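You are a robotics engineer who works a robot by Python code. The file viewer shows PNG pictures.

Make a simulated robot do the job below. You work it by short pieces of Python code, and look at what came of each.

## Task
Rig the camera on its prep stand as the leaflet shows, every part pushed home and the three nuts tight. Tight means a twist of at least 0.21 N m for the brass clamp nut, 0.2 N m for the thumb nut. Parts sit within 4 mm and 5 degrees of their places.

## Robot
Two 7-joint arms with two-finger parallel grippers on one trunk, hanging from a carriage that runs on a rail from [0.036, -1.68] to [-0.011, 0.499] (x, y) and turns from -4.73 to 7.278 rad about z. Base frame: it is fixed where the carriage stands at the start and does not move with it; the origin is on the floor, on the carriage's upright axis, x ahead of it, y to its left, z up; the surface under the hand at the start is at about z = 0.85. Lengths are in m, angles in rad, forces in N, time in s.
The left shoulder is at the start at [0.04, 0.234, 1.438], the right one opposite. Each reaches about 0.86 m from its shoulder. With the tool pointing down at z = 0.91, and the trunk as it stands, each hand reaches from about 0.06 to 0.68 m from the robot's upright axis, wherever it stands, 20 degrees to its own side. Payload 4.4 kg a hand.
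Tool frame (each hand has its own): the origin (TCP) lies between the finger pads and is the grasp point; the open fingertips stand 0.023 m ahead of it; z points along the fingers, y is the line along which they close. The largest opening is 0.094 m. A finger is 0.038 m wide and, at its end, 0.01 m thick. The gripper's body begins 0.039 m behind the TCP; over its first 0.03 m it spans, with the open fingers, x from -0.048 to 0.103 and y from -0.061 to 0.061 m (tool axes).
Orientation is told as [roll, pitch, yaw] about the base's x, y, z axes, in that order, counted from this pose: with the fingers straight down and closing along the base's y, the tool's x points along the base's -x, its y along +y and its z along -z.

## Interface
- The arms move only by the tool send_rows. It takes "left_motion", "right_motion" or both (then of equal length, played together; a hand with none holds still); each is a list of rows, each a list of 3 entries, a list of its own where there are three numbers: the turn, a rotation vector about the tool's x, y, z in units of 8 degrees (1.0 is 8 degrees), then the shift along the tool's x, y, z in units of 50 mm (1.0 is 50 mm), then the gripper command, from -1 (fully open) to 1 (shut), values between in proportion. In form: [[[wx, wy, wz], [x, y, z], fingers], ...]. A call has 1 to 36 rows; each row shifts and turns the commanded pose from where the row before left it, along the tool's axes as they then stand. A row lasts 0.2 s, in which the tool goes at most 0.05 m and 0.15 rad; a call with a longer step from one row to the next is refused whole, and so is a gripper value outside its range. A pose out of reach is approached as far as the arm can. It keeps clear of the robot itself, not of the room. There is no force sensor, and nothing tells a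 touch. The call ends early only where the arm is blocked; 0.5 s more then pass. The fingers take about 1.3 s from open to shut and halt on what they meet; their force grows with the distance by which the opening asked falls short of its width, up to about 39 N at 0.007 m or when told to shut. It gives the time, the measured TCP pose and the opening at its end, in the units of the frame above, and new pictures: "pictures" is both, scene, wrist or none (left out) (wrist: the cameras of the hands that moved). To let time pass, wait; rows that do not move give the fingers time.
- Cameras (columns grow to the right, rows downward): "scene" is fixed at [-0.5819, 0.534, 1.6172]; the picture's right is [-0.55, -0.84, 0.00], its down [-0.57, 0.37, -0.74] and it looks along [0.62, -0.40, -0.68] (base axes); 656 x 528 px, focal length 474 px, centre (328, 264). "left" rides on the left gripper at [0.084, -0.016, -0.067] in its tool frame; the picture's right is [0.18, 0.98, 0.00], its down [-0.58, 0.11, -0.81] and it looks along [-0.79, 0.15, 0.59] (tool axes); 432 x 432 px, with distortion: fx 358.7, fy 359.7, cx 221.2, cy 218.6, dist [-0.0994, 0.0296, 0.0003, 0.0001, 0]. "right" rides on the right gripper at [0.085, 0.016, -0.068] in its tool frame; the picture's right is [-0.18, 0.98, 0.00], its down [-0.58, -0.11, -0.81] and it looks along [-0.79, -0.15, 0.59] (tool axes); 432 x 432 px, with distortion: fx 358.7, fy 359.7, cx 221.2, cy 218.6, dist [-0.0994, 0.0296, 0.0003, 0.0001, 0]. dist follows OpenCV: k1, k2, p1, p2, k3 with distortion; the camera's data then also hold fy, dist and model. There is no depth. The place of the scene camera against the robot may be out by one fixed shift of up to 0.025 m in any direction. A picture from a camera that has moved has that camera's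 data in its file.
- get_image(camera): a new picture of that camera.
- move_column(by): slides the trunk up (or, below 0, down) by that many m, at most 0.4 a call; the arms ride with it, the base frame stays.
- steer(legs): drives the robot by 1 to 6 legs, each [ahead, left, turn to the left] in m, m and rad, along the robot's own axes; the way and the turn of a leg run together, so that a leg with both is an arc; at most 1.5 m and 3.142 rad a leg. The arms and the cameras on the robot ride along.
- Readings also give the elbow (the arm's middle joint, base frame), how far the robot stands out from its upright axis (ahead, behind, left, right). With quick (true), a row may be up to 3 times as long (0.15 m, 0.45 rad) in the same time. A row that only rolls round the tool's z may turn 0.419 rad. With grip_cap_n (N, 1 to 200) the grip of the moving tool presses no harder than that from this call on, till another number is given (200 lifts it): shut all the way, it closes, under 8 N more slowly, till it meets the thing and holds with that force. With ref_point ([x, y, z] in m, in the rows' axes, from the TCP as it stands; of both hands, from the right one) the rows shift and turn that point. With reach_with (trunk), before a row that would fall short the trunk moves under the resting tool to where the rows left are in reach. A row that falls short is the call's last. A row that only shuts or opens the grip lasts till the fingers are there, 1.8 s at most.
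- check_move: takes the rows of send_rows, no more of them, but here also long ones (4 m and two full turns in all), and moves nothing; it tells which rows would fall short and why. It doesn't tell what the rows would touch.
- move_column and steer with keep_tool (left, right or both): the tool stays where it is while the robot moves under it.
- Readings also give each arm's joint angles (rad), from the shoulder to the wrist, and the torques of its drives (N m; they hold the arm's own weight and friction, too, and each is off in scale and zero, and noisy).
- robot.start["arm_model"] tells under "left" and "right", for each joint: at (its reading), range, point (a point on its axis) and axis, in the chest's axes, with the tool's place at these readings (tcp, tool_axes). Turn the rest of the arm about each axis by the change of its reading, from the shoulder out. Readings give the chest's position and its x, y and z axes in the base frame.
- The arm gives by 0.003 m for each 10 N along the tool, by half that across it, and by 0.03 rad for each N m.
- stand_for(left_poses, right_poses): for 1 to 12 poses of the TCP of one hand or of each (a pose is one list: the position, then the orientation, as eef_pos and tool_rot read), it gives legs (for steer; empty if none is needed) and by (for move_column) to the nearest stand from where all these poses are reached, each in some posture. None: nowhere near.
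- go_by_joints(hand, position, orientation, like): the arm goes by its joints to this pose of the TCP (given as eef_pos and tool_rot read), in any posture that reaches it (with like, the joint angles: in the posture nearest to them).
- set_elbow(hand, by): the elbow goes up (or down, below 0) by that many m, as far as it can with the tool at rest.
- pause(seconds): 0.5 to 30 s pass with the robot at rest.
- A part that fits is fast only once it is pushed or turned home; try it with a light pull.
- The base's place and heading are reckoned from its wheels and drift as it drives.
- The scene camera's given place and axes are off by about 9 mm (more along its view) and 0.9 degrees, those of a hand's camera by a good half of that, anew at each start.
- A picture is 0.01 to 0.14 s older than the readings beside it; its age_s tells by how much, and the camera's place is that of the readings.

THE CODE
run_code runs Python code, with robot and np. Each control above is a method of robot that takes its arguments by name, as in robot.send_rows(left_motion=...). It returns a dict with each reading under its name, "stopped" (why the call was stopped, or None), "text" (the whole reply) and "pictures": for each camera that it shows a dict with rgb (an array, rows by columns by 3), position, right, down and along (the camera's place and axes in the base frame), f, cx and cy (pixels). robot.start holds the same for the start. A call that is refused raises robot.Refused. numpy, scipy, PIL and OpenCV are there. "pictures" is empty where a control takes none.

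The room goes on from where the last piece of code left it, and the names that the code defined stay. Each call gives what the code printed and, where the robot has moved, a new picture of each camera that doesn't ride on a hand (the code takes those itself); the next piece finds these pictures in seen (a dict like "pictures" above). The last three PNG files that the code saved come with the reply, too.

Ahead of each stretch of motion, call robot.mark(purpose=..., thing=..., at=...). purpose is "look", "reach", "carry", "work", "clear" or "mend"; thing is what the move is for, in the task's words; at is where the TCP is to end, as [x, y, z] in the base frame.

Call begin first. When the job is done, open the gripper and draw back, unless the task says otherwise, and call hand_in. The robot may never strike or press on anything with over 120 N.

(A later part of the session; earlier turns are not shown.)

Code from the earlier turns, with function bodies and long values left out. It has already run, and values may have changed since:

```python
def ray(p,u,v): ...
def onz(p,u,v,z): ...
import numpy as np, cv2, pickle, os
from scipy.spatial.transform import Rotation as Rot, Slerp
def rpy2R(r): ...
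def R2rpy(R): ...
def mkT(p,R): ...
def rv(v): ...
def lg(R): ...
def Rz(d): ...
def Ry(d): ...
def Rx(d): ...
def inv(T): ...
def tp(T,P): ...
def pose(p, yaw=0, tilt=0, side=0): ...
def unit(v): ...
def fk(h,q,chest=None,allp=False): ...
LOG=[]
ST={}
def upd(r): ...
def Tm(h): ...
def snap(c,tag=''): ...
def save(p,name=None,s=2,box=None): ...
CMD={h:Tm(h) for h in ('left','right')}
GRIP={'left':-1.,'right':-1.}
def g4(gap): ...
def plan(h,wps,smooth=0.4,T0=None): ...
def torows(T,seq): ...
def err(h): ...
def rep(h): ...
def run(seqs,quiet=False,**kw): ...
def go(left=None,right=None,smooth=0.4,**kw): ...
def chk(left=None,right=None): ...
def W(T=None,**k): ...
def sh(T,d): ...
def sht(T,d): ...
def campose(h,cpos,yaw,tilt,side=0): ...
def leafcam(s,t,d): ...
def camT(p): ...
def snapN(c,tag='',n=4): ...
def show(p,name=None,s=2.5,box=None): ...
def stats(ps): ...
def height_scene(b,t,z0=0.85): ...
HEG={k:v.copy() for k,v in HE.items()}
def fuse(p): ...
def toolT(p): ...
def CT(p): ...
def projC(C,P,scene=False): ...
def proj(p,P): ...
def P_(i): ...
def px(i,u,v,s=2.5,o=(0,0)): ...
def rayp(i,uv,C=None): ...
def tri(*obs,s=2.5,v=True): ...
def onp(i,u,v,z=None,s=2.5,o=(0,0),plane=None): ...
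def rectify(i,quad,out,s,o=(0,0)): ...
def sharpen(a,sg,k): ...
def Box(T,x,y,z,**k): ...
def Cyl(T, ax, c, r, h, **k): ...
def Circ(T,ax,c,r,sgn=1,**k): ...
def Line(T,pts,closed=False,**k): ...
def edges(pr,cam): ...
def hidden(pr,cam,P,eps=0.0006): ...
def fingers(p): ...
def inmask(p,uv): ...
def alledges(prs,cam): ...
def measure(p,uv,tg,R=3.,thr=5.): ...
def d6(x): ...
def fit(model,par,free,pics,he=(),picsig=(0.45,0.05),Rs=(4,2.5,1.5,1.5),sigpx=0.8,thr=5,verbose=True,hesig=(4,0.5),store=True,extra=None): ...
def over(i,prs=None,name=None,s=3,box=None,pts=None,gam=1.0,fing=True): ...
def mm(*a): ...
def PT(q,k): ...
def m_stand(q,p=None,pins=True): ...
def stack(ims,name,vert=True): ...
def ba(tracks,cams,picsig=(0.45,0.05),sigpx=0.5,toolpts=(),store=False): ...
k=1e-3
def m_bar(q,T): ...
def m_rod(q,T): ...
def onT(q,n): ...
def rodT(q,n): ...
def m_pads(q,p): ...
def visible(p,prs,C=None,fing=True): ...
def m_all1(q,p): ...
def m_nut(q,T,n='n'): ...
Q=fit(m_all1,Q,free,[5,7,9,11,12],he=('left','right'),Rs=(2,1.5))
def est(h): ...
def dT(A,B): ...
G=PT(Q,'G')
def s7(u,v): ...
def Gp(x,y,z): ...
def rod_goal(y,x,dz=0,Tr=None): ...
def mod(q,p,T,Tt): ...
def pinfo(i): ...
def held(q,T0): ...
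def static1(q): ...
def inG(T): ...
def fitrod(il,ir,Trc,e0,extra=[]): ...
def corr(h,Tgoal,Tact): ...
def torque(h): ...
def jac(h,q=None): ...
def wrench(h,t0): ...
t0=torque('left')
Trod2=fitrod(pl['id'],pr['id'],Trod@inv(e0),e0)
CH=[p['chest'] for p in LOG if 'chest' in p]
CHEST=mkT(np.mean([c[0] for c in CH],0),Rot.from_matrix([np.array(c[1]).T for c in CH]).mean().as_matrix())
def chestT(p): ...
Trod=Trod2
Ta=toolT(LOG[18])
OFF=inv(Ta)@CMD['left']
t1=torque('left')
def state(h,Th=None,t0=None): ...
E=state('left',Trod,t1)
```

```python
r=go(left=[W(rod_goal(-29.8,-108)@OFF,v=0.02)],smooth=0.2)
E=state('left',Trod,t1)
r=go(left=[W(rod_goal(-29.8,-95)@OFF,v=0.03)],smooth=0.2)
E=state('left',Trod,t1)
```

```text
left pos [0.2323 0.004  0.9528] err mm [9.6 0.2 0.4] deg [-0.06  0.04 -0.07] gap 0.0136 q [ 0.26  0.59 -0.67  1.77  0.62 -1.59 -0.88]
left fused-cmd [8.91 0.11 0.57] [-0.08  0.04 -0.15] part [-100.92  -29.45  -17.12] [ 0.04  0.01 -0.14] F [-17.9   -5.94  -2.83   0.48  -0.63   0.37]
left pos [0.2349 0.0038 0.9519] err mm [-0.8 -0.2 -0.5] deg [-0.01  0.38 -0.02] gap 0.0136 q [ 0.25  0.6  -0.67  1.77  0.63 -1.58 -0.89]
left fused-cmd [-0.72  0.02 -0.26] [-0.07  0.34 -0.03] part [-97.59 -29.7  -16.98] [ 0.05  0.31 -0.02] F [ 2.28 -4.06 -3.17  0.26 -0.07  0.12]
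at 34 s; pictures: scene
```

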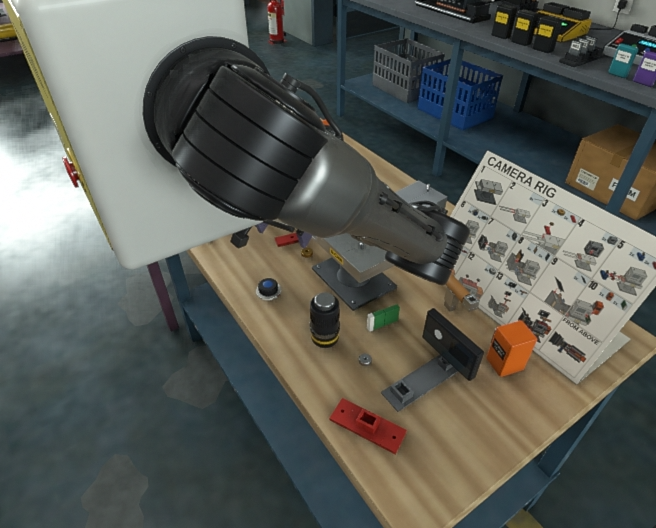

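```python
r=go(left=[W(rod_goal(-29.8,-104)@OFF,v=0.03)],smooth=0.2)
E=state('left',Trod,t1)
pg=tp(rodT(Q,'R2'),mm(181,0,11)); Tg=pose(pg,-180+Q['R2yaw'],0)
robot.mark(purpose='reach',thing='second rod',at=pg.tolist())
T0=CMD['left']
r=go(left=[W(T0,g=g4(0.032),t=0.7),W(sh(T0,[0.003,0,.05]),v=0.12),W(pose([0.36,0.10,1.03],-178,0)),W(sh(Tg,[-.02,-.01,.09])),W(sh(Tg,[0,0,.045]),v=0.12)])
pl=snapN('left','rod2pre'); pr=snapN('right','rod1home'); E=state('left')
over(pl,m_rod(Q,rodT(Q,'R2')),s=3); over(pr,m_rod(Q,G@mkT(mm(-100,-30,-17.8),np.eye(3)))+m_stand(Q),s=4)
over(14,None,s=6,box=(280,300,432,432),name='ff.png',gam=0.7)
```

```text
left pos [0.2321 0.0025 0.9524] err mm [ 5.4 -1.3 -0. ] deg [ 0.05  0.21 -0.07] gap 0.0136 q [ 0.26  0.59 -0.67  1.76  0.62 -1.59 -0.88]
left fused-cmd [ 4.61 -0.71  0.06] [ 0.02  0.17 -0.09] part [-101.25  -30.32  -17.21] [ 0.14  0.14 -0.09] F [-11.23  -7.72  -4.95   0.55  -0.42   0.18]
left pos [0.557  0.2749 0.9224] err mm [ 1.3  1.7 -1.9] deg [-0.12  0.23  0.49] gap 0.032 q [-0.94  0.94  0.26  1.76  0.97 -0.95 -1.53]
left fused-cmd [ 0.99  1.17 -1.84] [-0.19  0.19  0.38] part F
at 40 s; pictures: scene, o20.png, o21.png, ff.png
```

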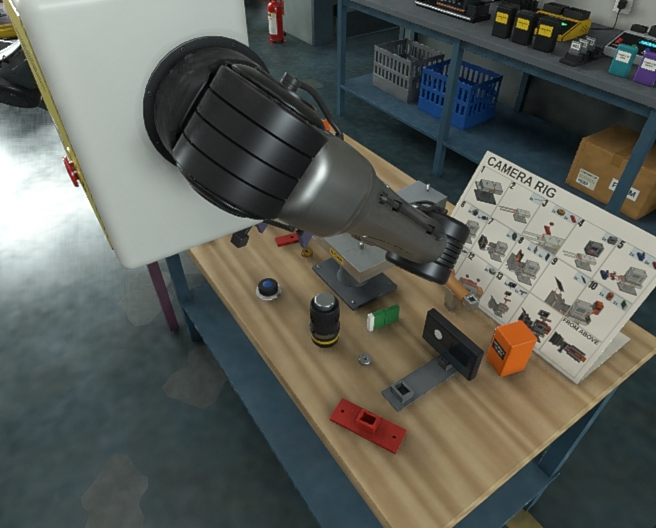

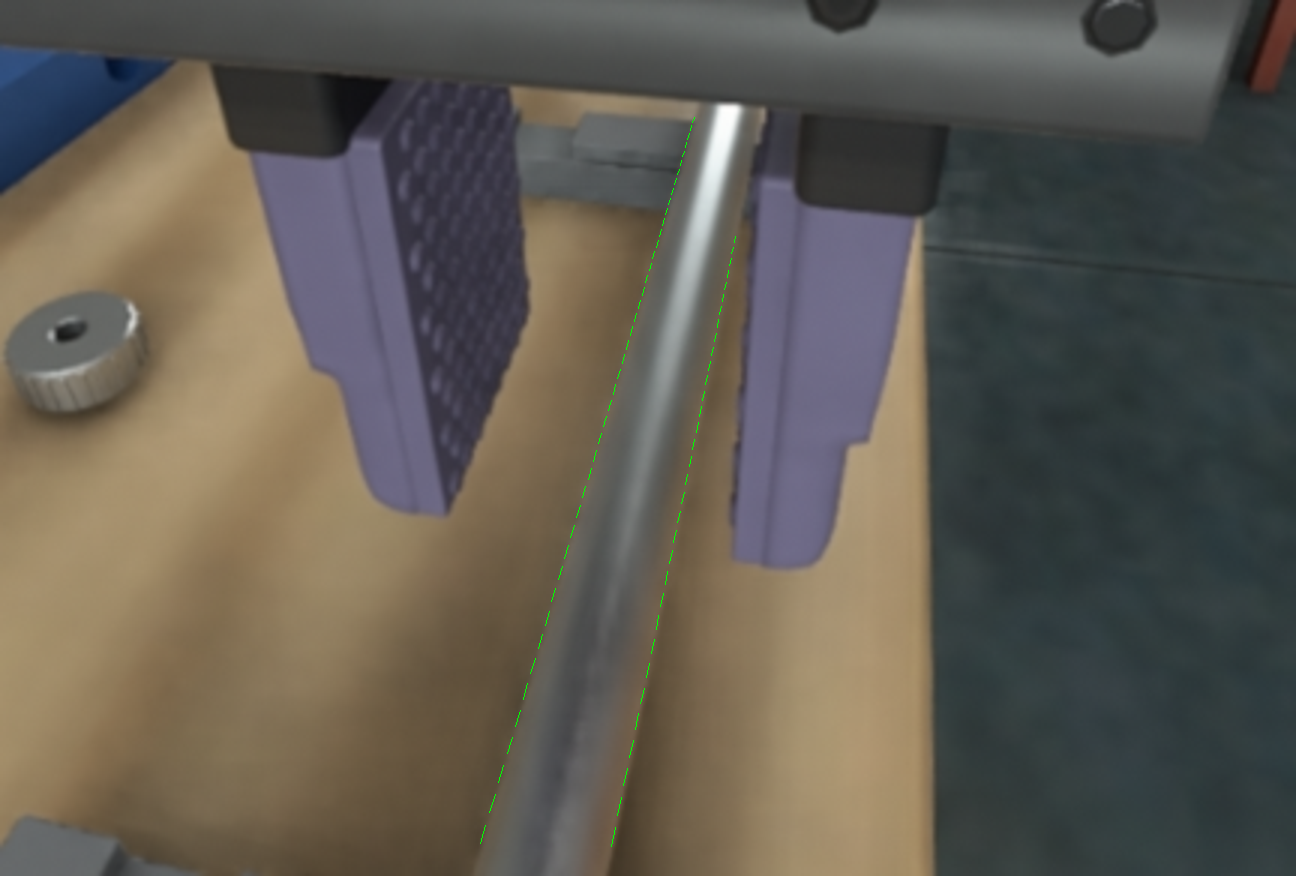

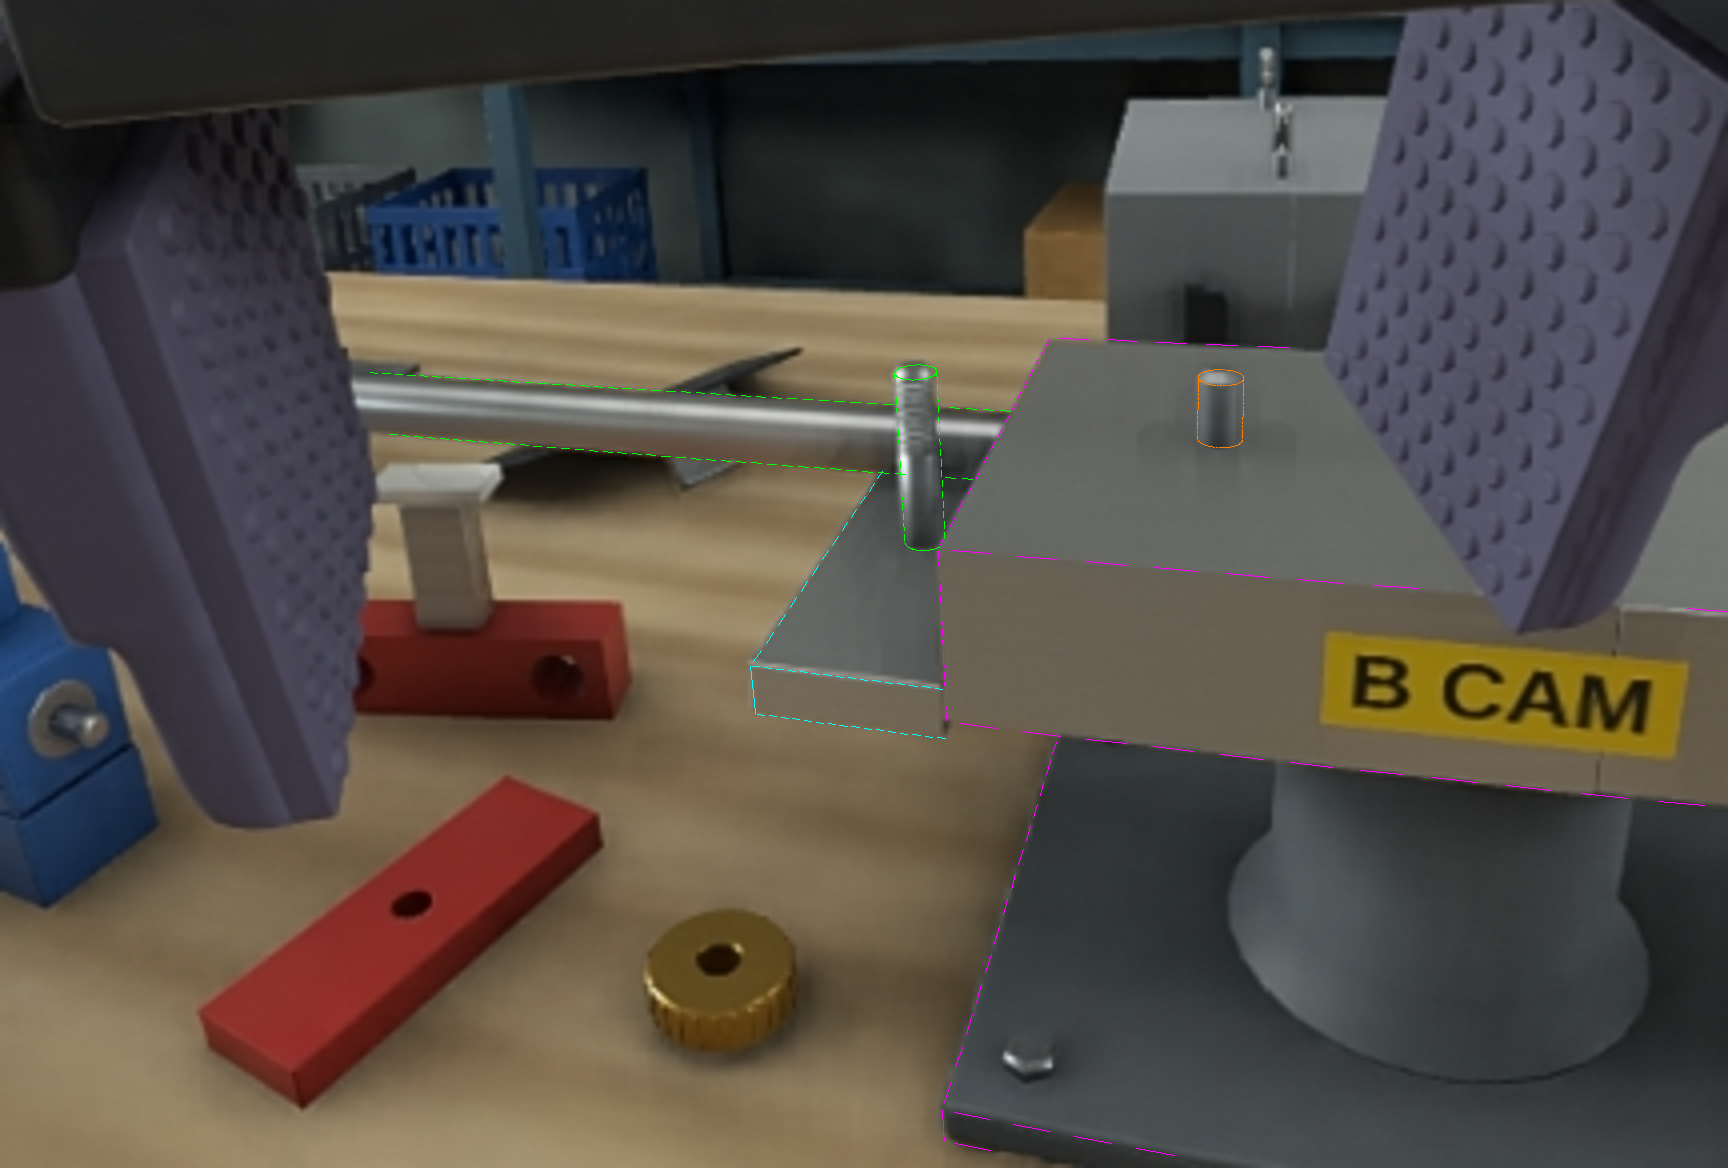

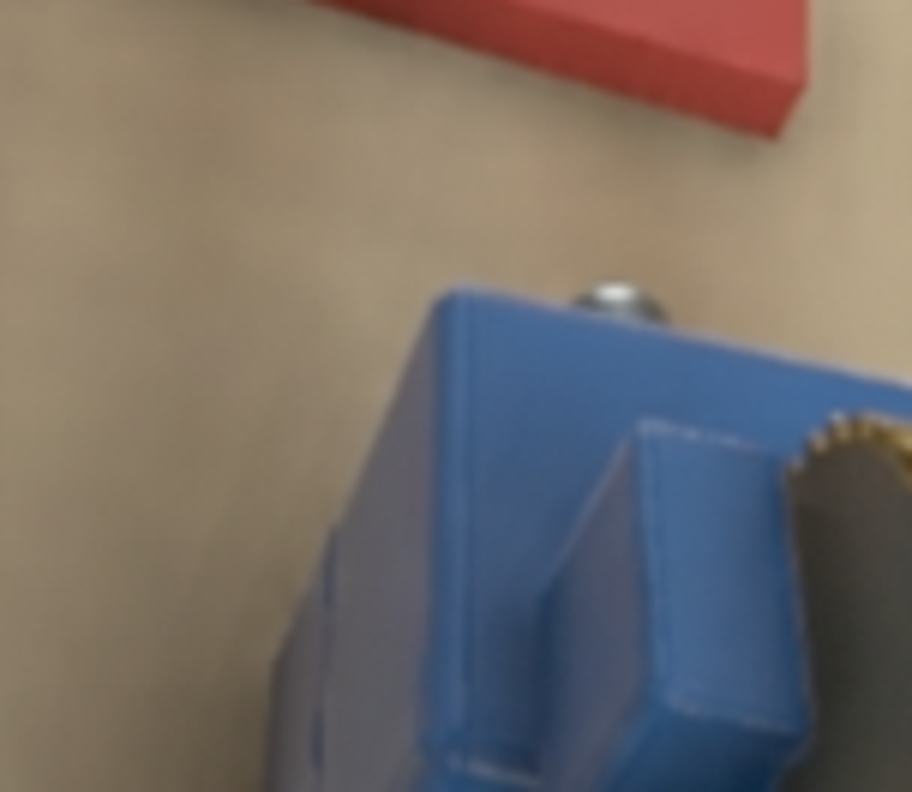

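```python
Q.update(Fx=360.5,Fy=97,Fyaw=-9,FL=128,FW=32,FH=28,FbL=34,FbH=56,Fpz=42,Fgx=47,Fgz=64,Fgr=18,Fgy=-14,Fgt=6,Fh1=53,Fh2=113,Fhz=14)
# frame: origin at the bottom corner, pin end, +y side; x along the length
def m_ff(q,T):
    return [Box(T,(0,q['FL']*k),(-q['FW']*k,0),(0,q['FH']*k)),Box(T,(0,q['FbL']*k),(-q['FW']*k,0),(q['FH']*k,q['FbH']*k)),
      Cyl(T,'x',mm(0,-q['FW']/2,q['Fpz']),0.004,(-q.get('Fpl',13)*k,0)),Circ(T,'x',mm(-1,-q['FW']/2,q['Fpz']),0.010,-1),
      Cyl(T,'y',mm(q['Fgx'],q['Fgy'],q['Fgz']),q['Fgr']*k,(-q['Fgt']/2*k,q['Fgt']/2*k))]+[Circ(T,'y',mm(q[n],y,q['Fhz']),0.0075,s) for n in('Fh1','Fh2') for y,s in((0,1),(-q['FW'],-1))]
def ffviews():
    M=m_ff(Q,onT(Q,'F'))
    stack([over(0,M,name=False,s=14,box=(240,178,295,228)),over(12,M,name=False,s=5,box=(0,250,90,390),fing=False)],'a.png',vert=False)
    stack([over(9,M,name=False,s=5,box=(0,170,140,330)),over(11,M,name=False,s=6,box=(0,140,100,270)),over(14,M,name=False,s=4,box=(300,300,432,432))],'b.png',vert=False)
ffviews()
```

```text
at 40 s; pictures: a.png, b.png
```

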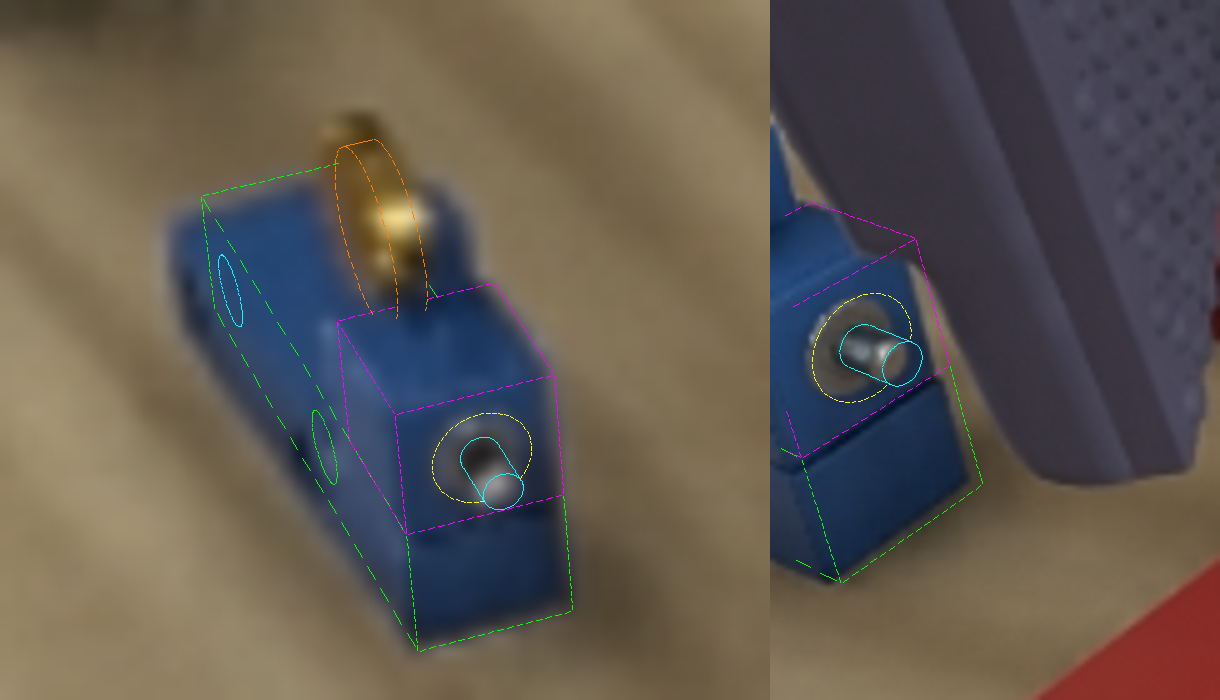

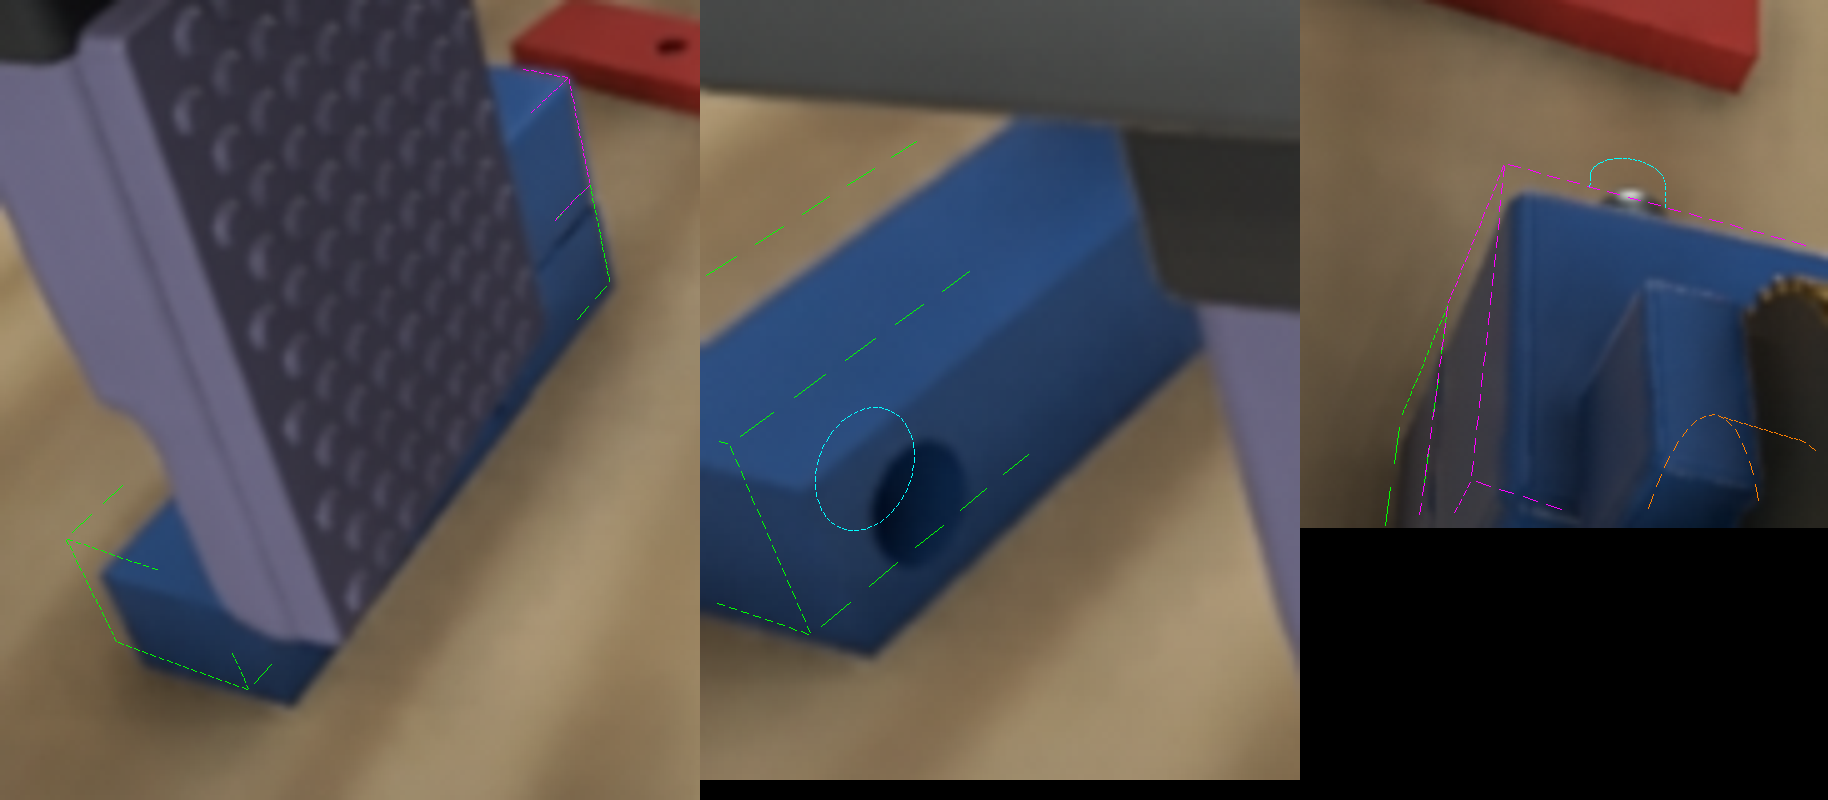

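```python
Q.update(Fx=361.5,Fy=97,Fyaw=-4.6,FL=128,FW=32,FH=26,FbH=54,Fhz=13,Fpz=41,Fgx=42,Fgz=70,Fgr=18,Fgy=-12,Fh1=53,Fh2=113,Fpl=12)
Q=fit(lambda q,p:m_ff(q,onT(q,'F')),Q,{n:3 for n in 'Fx Fy Fyaw FL FW FH FbH FbL Fhz Fpz Fgx Fgz Fgr Fgy Fh1 Fh2 Fpl'.split()},[0,9,11,12,14,20],picsig=None,Rs=(5,3,2))
ffviews()
```

```text
Fx=362.17(0.25) Fy=98.46(0.22) Fyaw=-5.22(0.16) FL=127.25(0.31) FW=33.18(0.24) FH=24.52(0.20) FbH=57.04(0.34) FbL=33.41(2.22) Fhz=12.32(0.37) Fpz=41.97(0.39) Fgx=42.10(2.10) Fgz=71.28(2.14) Fgr=15.86(1.34) Fgy=-14.31(1.29) Fh1=52.78(0.77) Fh2=113.10(0.45) Fpl=11.25(0.44)
 pic 0 n 611 med 0.4 dpose mm [0. 0. 0.] deg [0. 0. 0.]
 pic 9 n 104 med 0.16 dpose mm [0. 0. 0.] deg [0. 0. 0.]
 pic 11 n 79 med 0.07 dpose mm [0. 0. 0.] deg [0. 0. 0.]
 pic 12 n 135 med 0.31 dpose mm [0. 0. 0.] deg [0. 0. 0.]
 pic 14 n 92 med 0.35 dpose mm [0. 0. 0.] deg [0. 0. 0.]
 pic 20 n 16 med 0.3 dpose mm [0. 0. 0.] deg [0. 0. 0.]
at 40 s; pictures: a.png, b.png
```

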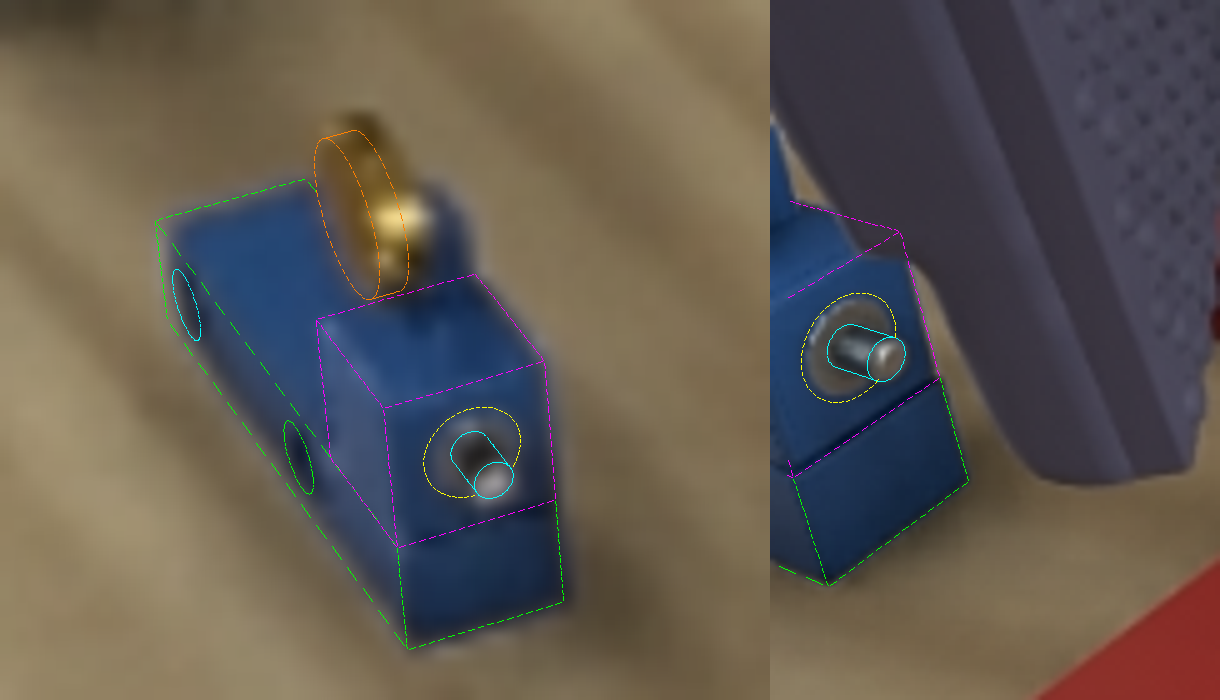

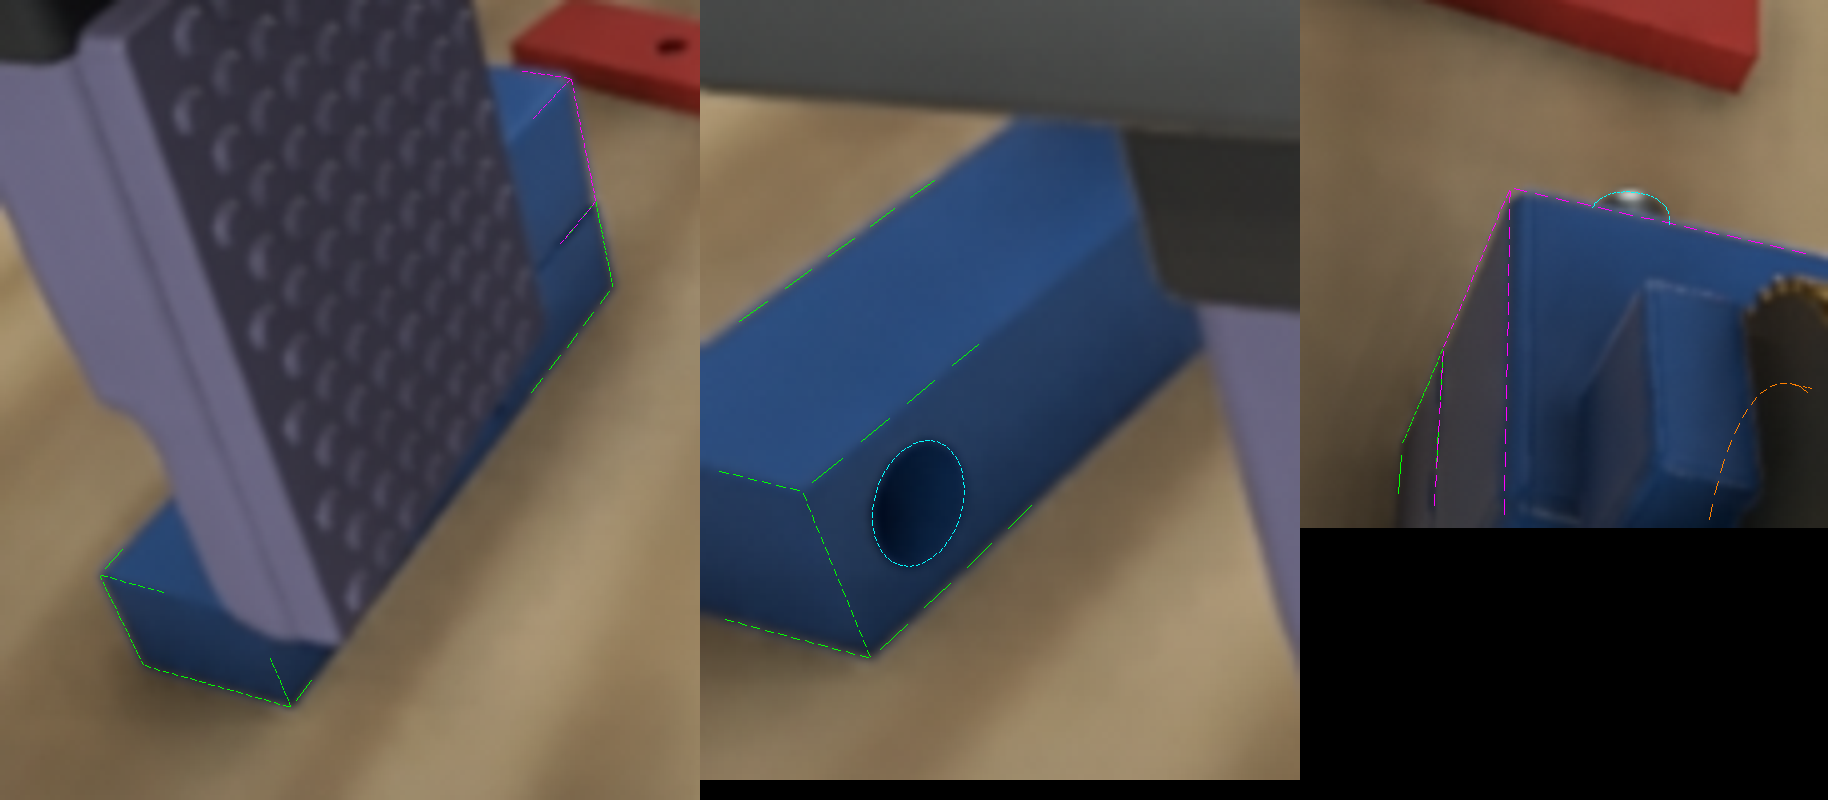

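```python
Ft=onT(Q,'F')
def toF(P): return np.round(tp(inv(Ft),P)*1e3,1)
def vert(i,b,t,z0,s,o):
    B=onp(i,*b,z0,s,o); O,d=rayp(i,px(i,*t,s,o)); l=((B-O)[:2]@d[:2])/(d[:2]@d[:2]); return B,O+l*d
B,Tp=vert(14,(545,600),(640,428),.85+.057,6,(280,300)); print(toF(B),toF(Tp))
for u,v in ((640,428),(790,455),(660,700),(805,735)): print(toF(onp(14,u,v,Tp[2],6,(280,300))))
for y in (-21,-19,-17): print(y,[toF(onp(14,u,v,None,6,(280,300),plane=(tp(Ft,mm(0,y,0)),Ft[:3,1]))) for u,v in ((790,475),(830,440),(870,435),(905,460))])
stack([over(i,None,name=False,s=5,box=(310,300,432,432),gam=.6) for i in (14,16,18)],'a.png',vert=False)
over(0,None,s=22,box=(248,178,288,215),name='b.png',gam=0.8)
```

```text
[ 20.8 -26.4  56.9] [ 20.7 -26.5  76.4]
[ 20.7 -26.5  76.4]
[ 20.3 -18.6  76.4]
[ 35.8 -26.3  76.4]
[ 35.8 -19.5  76.4]
-21 [array([ 25.4, -21. ,  82.1]), array([ 26.6, -21. ,  87.5]), array([ 29., -21.,  92.]), array([ 32.1, -21. ,  95.1])]
-19 [array([ 22., -19.,  77.]), array([ 23.2, -19. ,  82.7]), array([ 25.7, -19. ,  87.4]), array([ 29. , -19. ,  90.7])]
-17 [array([ 18.6, -17. ,  72. ]), array([ 19.9, -17. ,  77.9]), array([ 22.5, -17. ,  82.8]), array([ 25.9, -17. ,  86.3])]
at 40 s; pictures: a.png, b.png
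```

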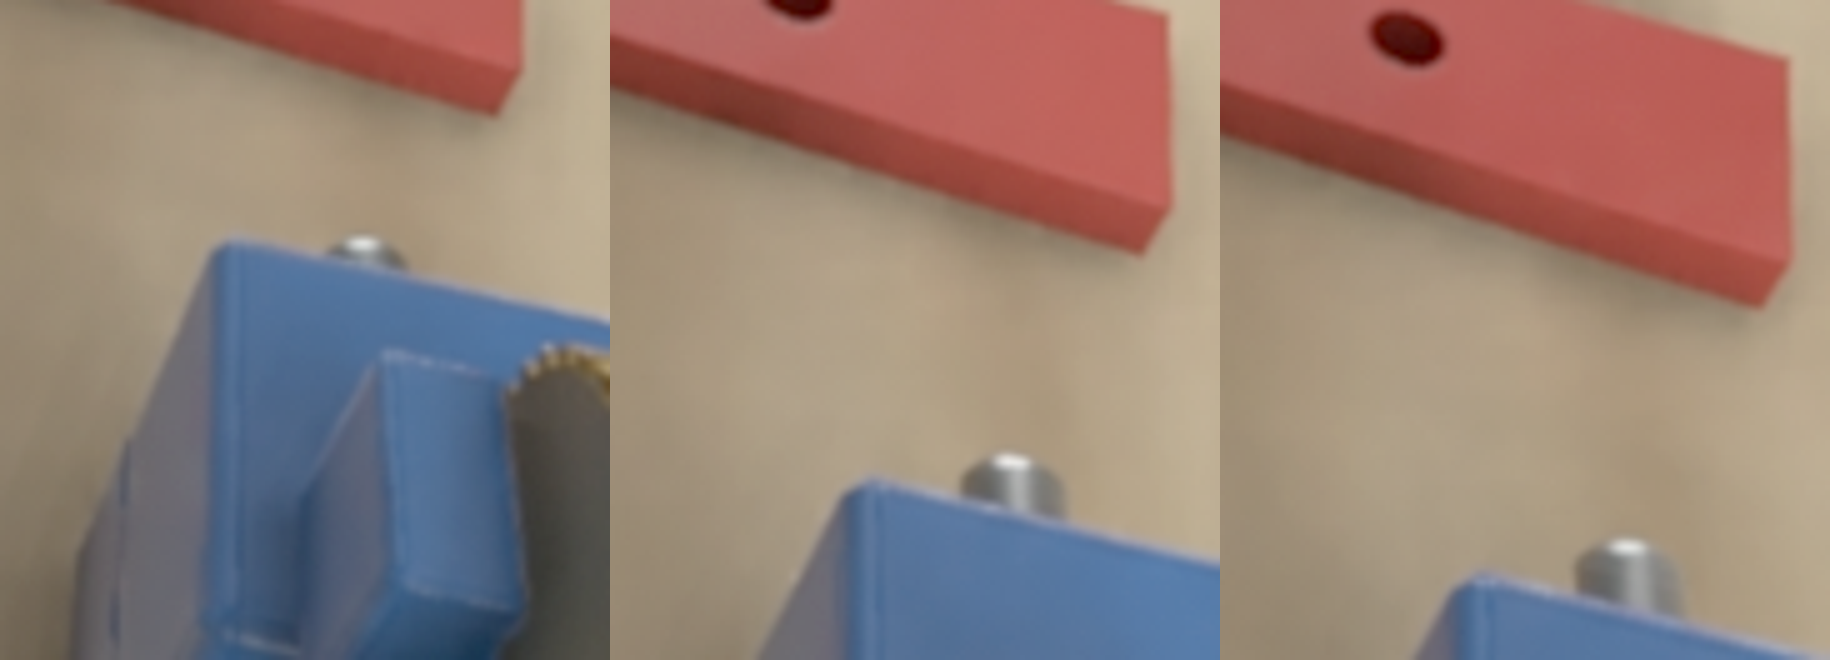

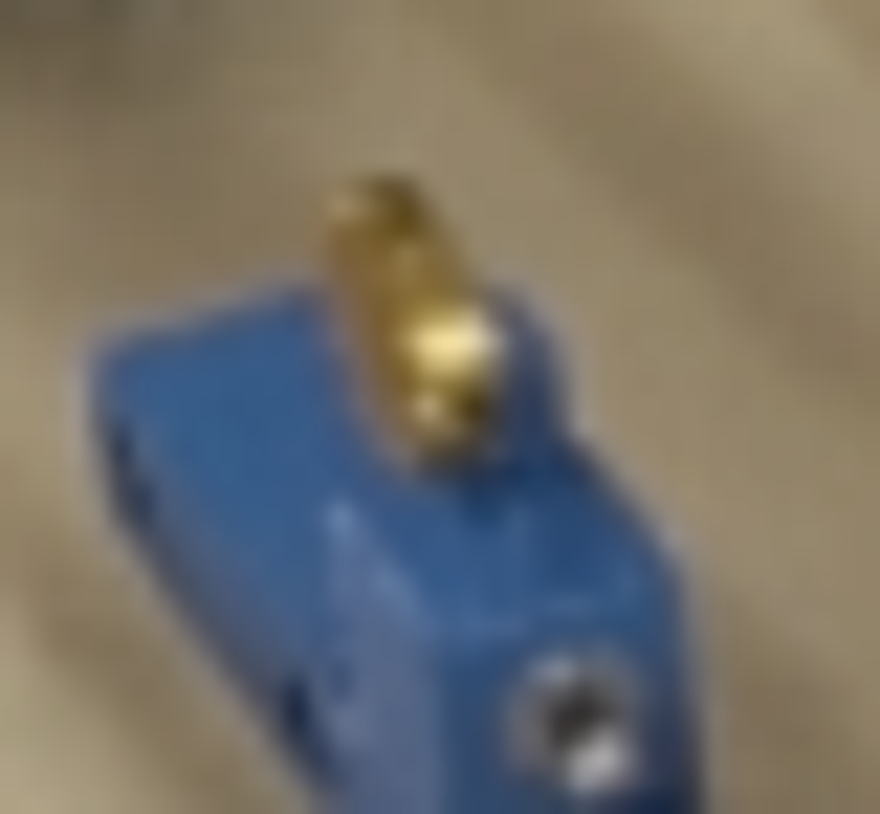

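```python
def grip(h,g=1.0,**kw):
    r=robot.send_rows(**{h+'_motion':[[[0,0,0],[0,0,0],float(g)]]},**kw); upd(r); GRIP[h]=g; print(h,'gap',ST[h+'_finger_gap']); return r
r=go(left=[W(sh(Tg,[-.0005,-.0006,.0008]),v=0.08)]); grip('left')
E=state('left'); Tr=inv(E)@rodT(Q,'R2'); print(Tr[:3,3],lg(Tr[:3,:3]@Rx(180)))
Trc=mkT([0,0,Tr[2,3]],Rx(180)); e0=mkT([Tr[0,3],0,0],np.eye(3)); Trod=Trc@e0
def rod_goal(y,x,dz=0,yaw=0,pit=0): return G@mkT(mm(x,y,-Q['hz']+dz),Rz(yaw)@Ry(pit))@inv(Trod)
Ts=rod_goal(30,14,3,-0.7,-0.4); T0=CMD['left']
wl=[W(sh(T0,[0,0,.05]),v=0.12),W(sh(T0,[-.02,-.02,.125])),W(sh(Ts,[.025,0.01,.05])),W(sh(Ts,[0.005,0,.02]),v=0.12),W(Ts,v=0.05)]
robot.mark(purpose='carry',thing='second rod',at=Ts[:3,3].tolist())
r=go(left=wl)
pl=snapN('left','rod2stage'); pr=snapN('right','rod2stage')
rod1=m_rod(Q,G@mkT(mm(-100,-30,-17.8),np.eye(3))); rod1[0]['occ']=True
Trod=fitrod(pl['id'],pr['id'],Trc,e0,rod1); print('tool-cmd',dT(toolT(pl),CMD['left']))
over(pl,m_rod(Q,toolT(pl)@Trod)+static1(Q),s=3); over(pr,m_rod(Q,toolT(pl)@Trod)+m_stand(Q),s=9,box=(80,200,280,320))
```

```text
left pos [0.5569 0.2736 0.881 ] err mm [1.7 1.  0.9] deg [-0.12  0.11  0.49] gap 0.032 q [-0.8   0.91  0.13  1.63  0.94 -0.9  -1.58]
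left gap 0.0138
left fused-cmd [1.51 1.39 0.4 ] [-0.16  0.1   0.35] part F 
[-0.182  -0.0004  0.0125] [0.0028 0.0019 0.006 ]
left pos [0.3459 0.0629 0.9608] err mm [ 1.4 -1.2  0.7] deg [ 0.   -0.17  0.15] gap 0.0138 q [-0.07  0.73 -0.3   1.9   0.65 -1.57 -1.11]
hy_=-0.04(0.15) hz_=0.92(0.45) hry=-0.19(0.19) hrz=0.06(0.14)
 pic 22 n 72 med 0.2 dpose mm [-0.4   0.72  0.48] deg [ 0.02  0.01 -0.01]
 pic 23 n 744 med 0.24 dpose mm [-0.43  0.29  0.23] deg [ 0. -0.  0.]
rod end in rig (array([ 14.68,  29.57, -13.76]), array([ 0.01, -0.72, -0.5 ])) hole z -17.8
tool-cmd (array([0.66, 0.26, 1.14]), array([ 0.01, -0.13,  0.14]))
at 45 s; pictures: scene, o22.png, o23.png
```

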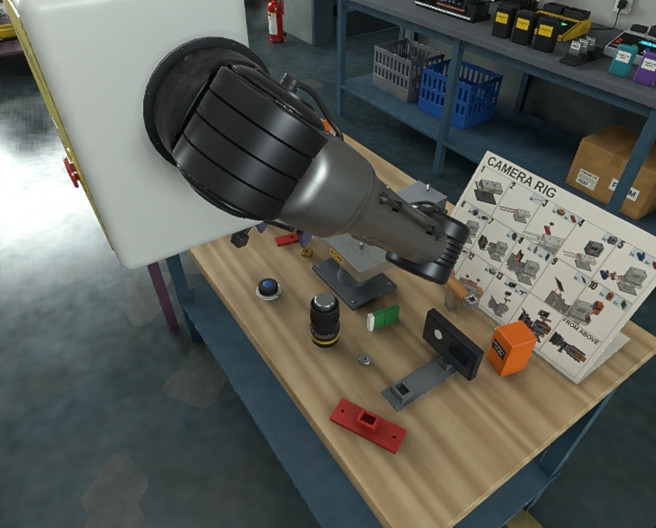

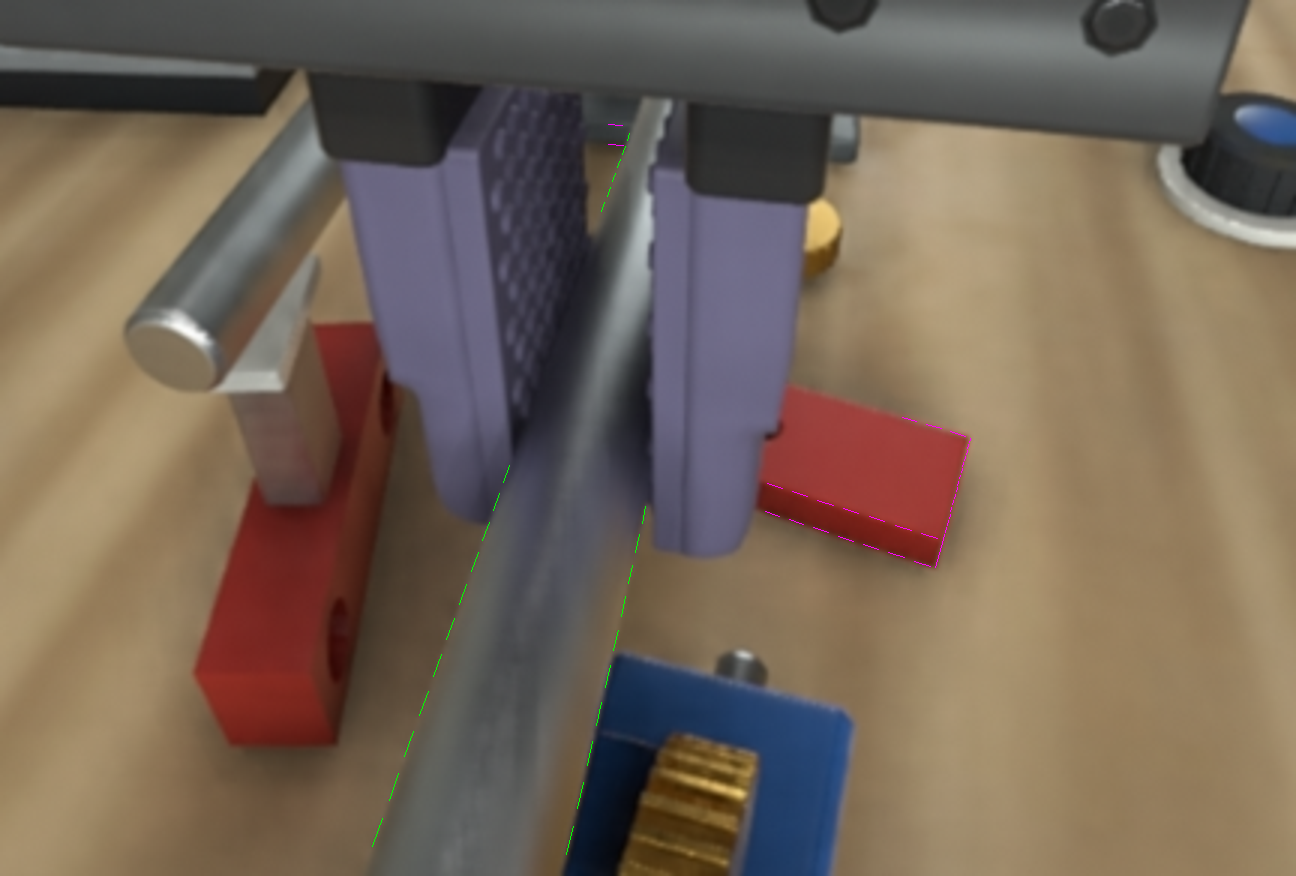

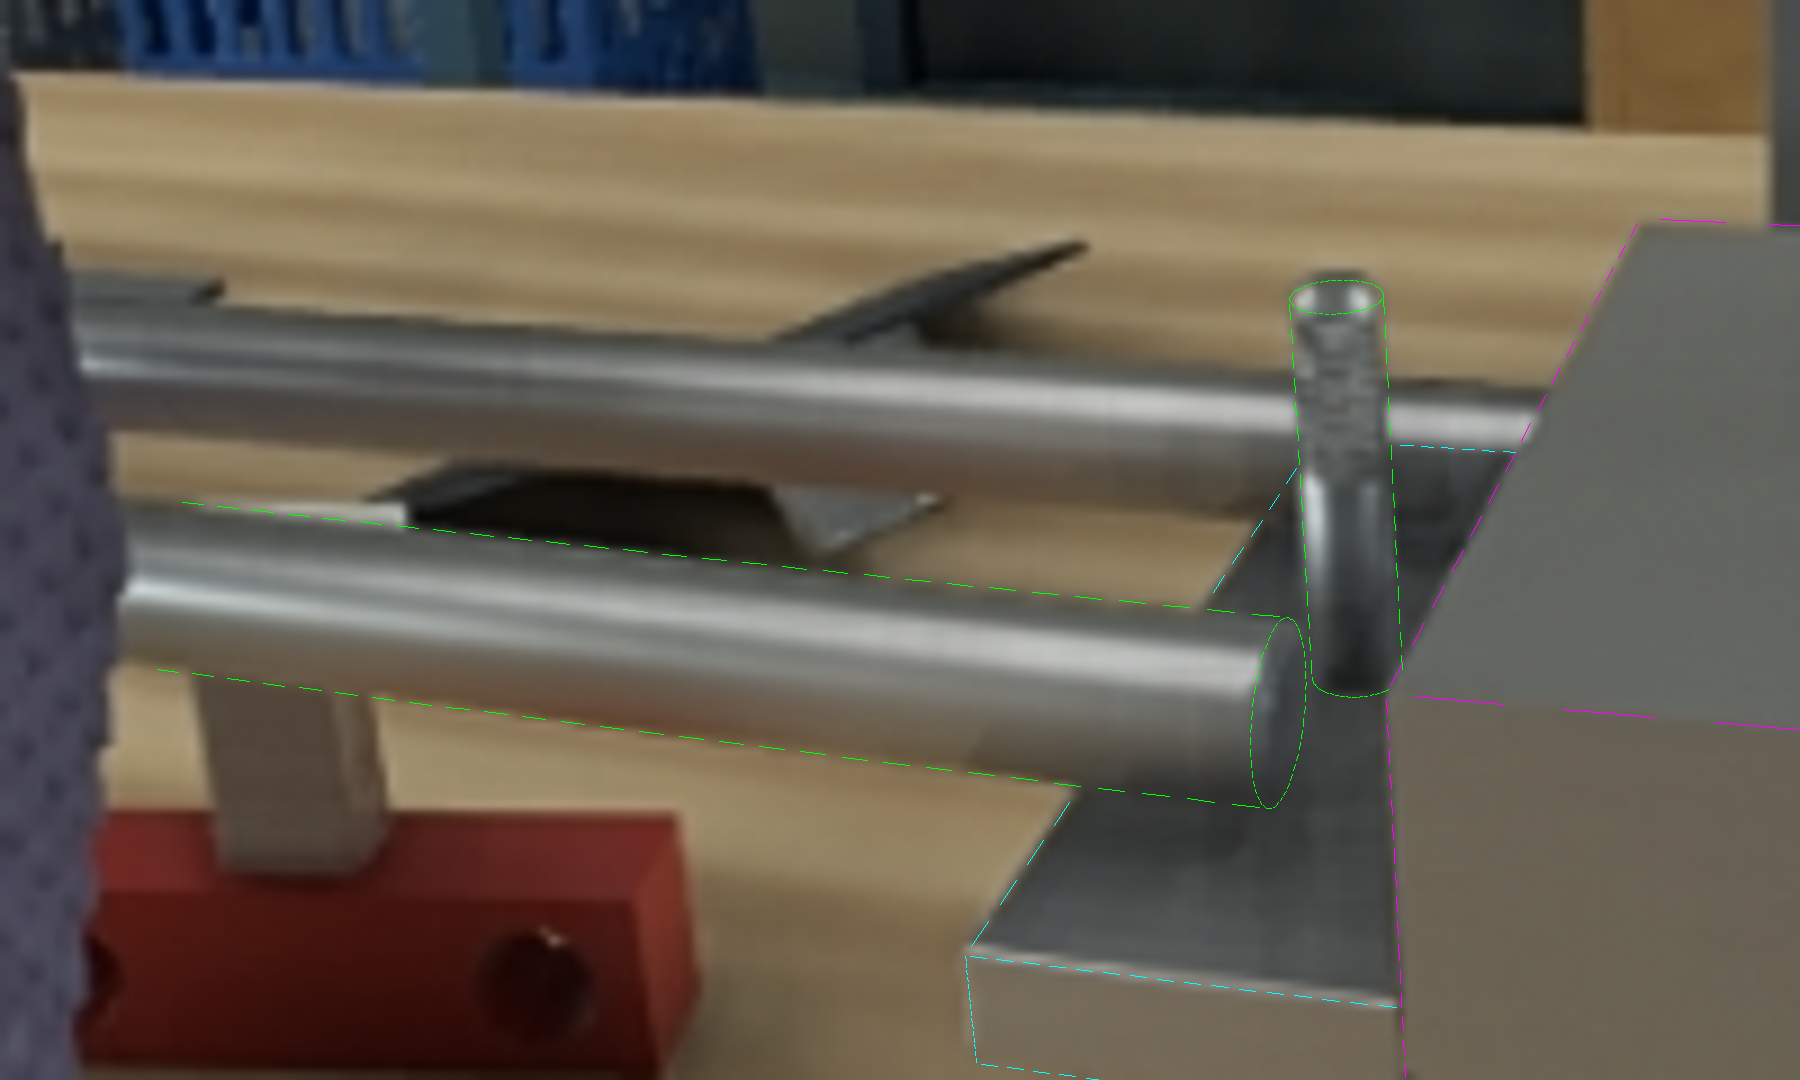

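```python
t0=torque('left'); OFF=inv(toolT(LOG[22]))@CMD['left']
robot.mark(purpose='work',thing='second rod',at=rod_goal(30,-100)[:3,3].tolist())
r=go(left=[W(rod_goal(30.2,6,0,-0.35,-0.25)@OFF,v=0.03),W(rod_goal(30.2,-9,0,-0.35,-0.25)@OFF,v=0.02)],smooth=0.2)
E=state('left',Trod,t0)
```

```text
left pos [0.3221 0.0642 0.9549] err mm [ 1.2 -0.5  0.3] deg [0.01 0.16 0.  ] gap 0.0138 q [-0.05  0.69 -0.34  1.91  0.62 -1.57 -1.09]
left fused-cmd [ 0.9  -0.53  0.51] [-0.09  0.17 -0.07] part [ -8.84  30.05 -17.46] [-0.1   0.06 -0.56] F [-4.77 -4.27 -0.65  0.8  -0.73  0.01]
at 47 s; pictures: scene
```

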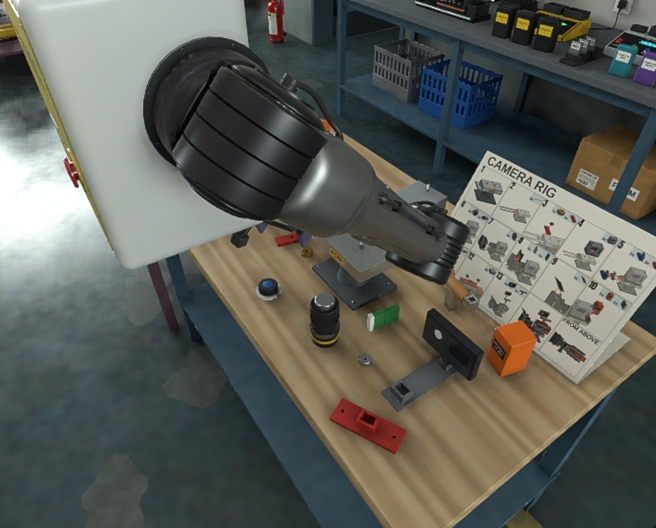

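```python
r=go(left=[W(rod_goal(30.2,-50,0,0.05,-0.2)@OFF,v=0.05),W(rod_goal(30.2,-92,0,0.15,-0.2)@OFF,v=0.05),W(rod_goal(30.2,-106,0,0.15,-0.2)@OFF,v=0.025)],smooth=0.3)
E=state('left',Trod,t0)
pl=snapN('left','rod2home'); pr=snapN('right','rod2home')
def rodsG(q,x1=-100,x2=-100): return [a for y,x in ((-30,x1),(30,x2)) for a in m_rod(q,G@mkT(mm(x,y,-q['hz']),np.eye(3)))]
over(pl,rodsG(Q)+static1(Q),s=3); over(pr,rodsG(Q)+static1(Q)+m_ff(Q,Ft),s=4)
```

```text
left pos [0.2317 0.0637 0.9545] err mm [ 7.8 -0.5  0.1] deg [-0.16  0.05 -0.21] gap 0.0138 q [ 0.02  0.52 -0.48  1.94  0.48 -1.68 -0.96]
left fused-cmd [ 6.91 -0.47  0.08] [-0.15  0.14 -0.19] part [-99.83  30.36 -17.97] [-0.16  0.08 -0.18] F [-26.21  -7.64  -4.3    1.06  -2.02   0.16]
at 50 s; pictures: scene, o24.png, o25.png
```

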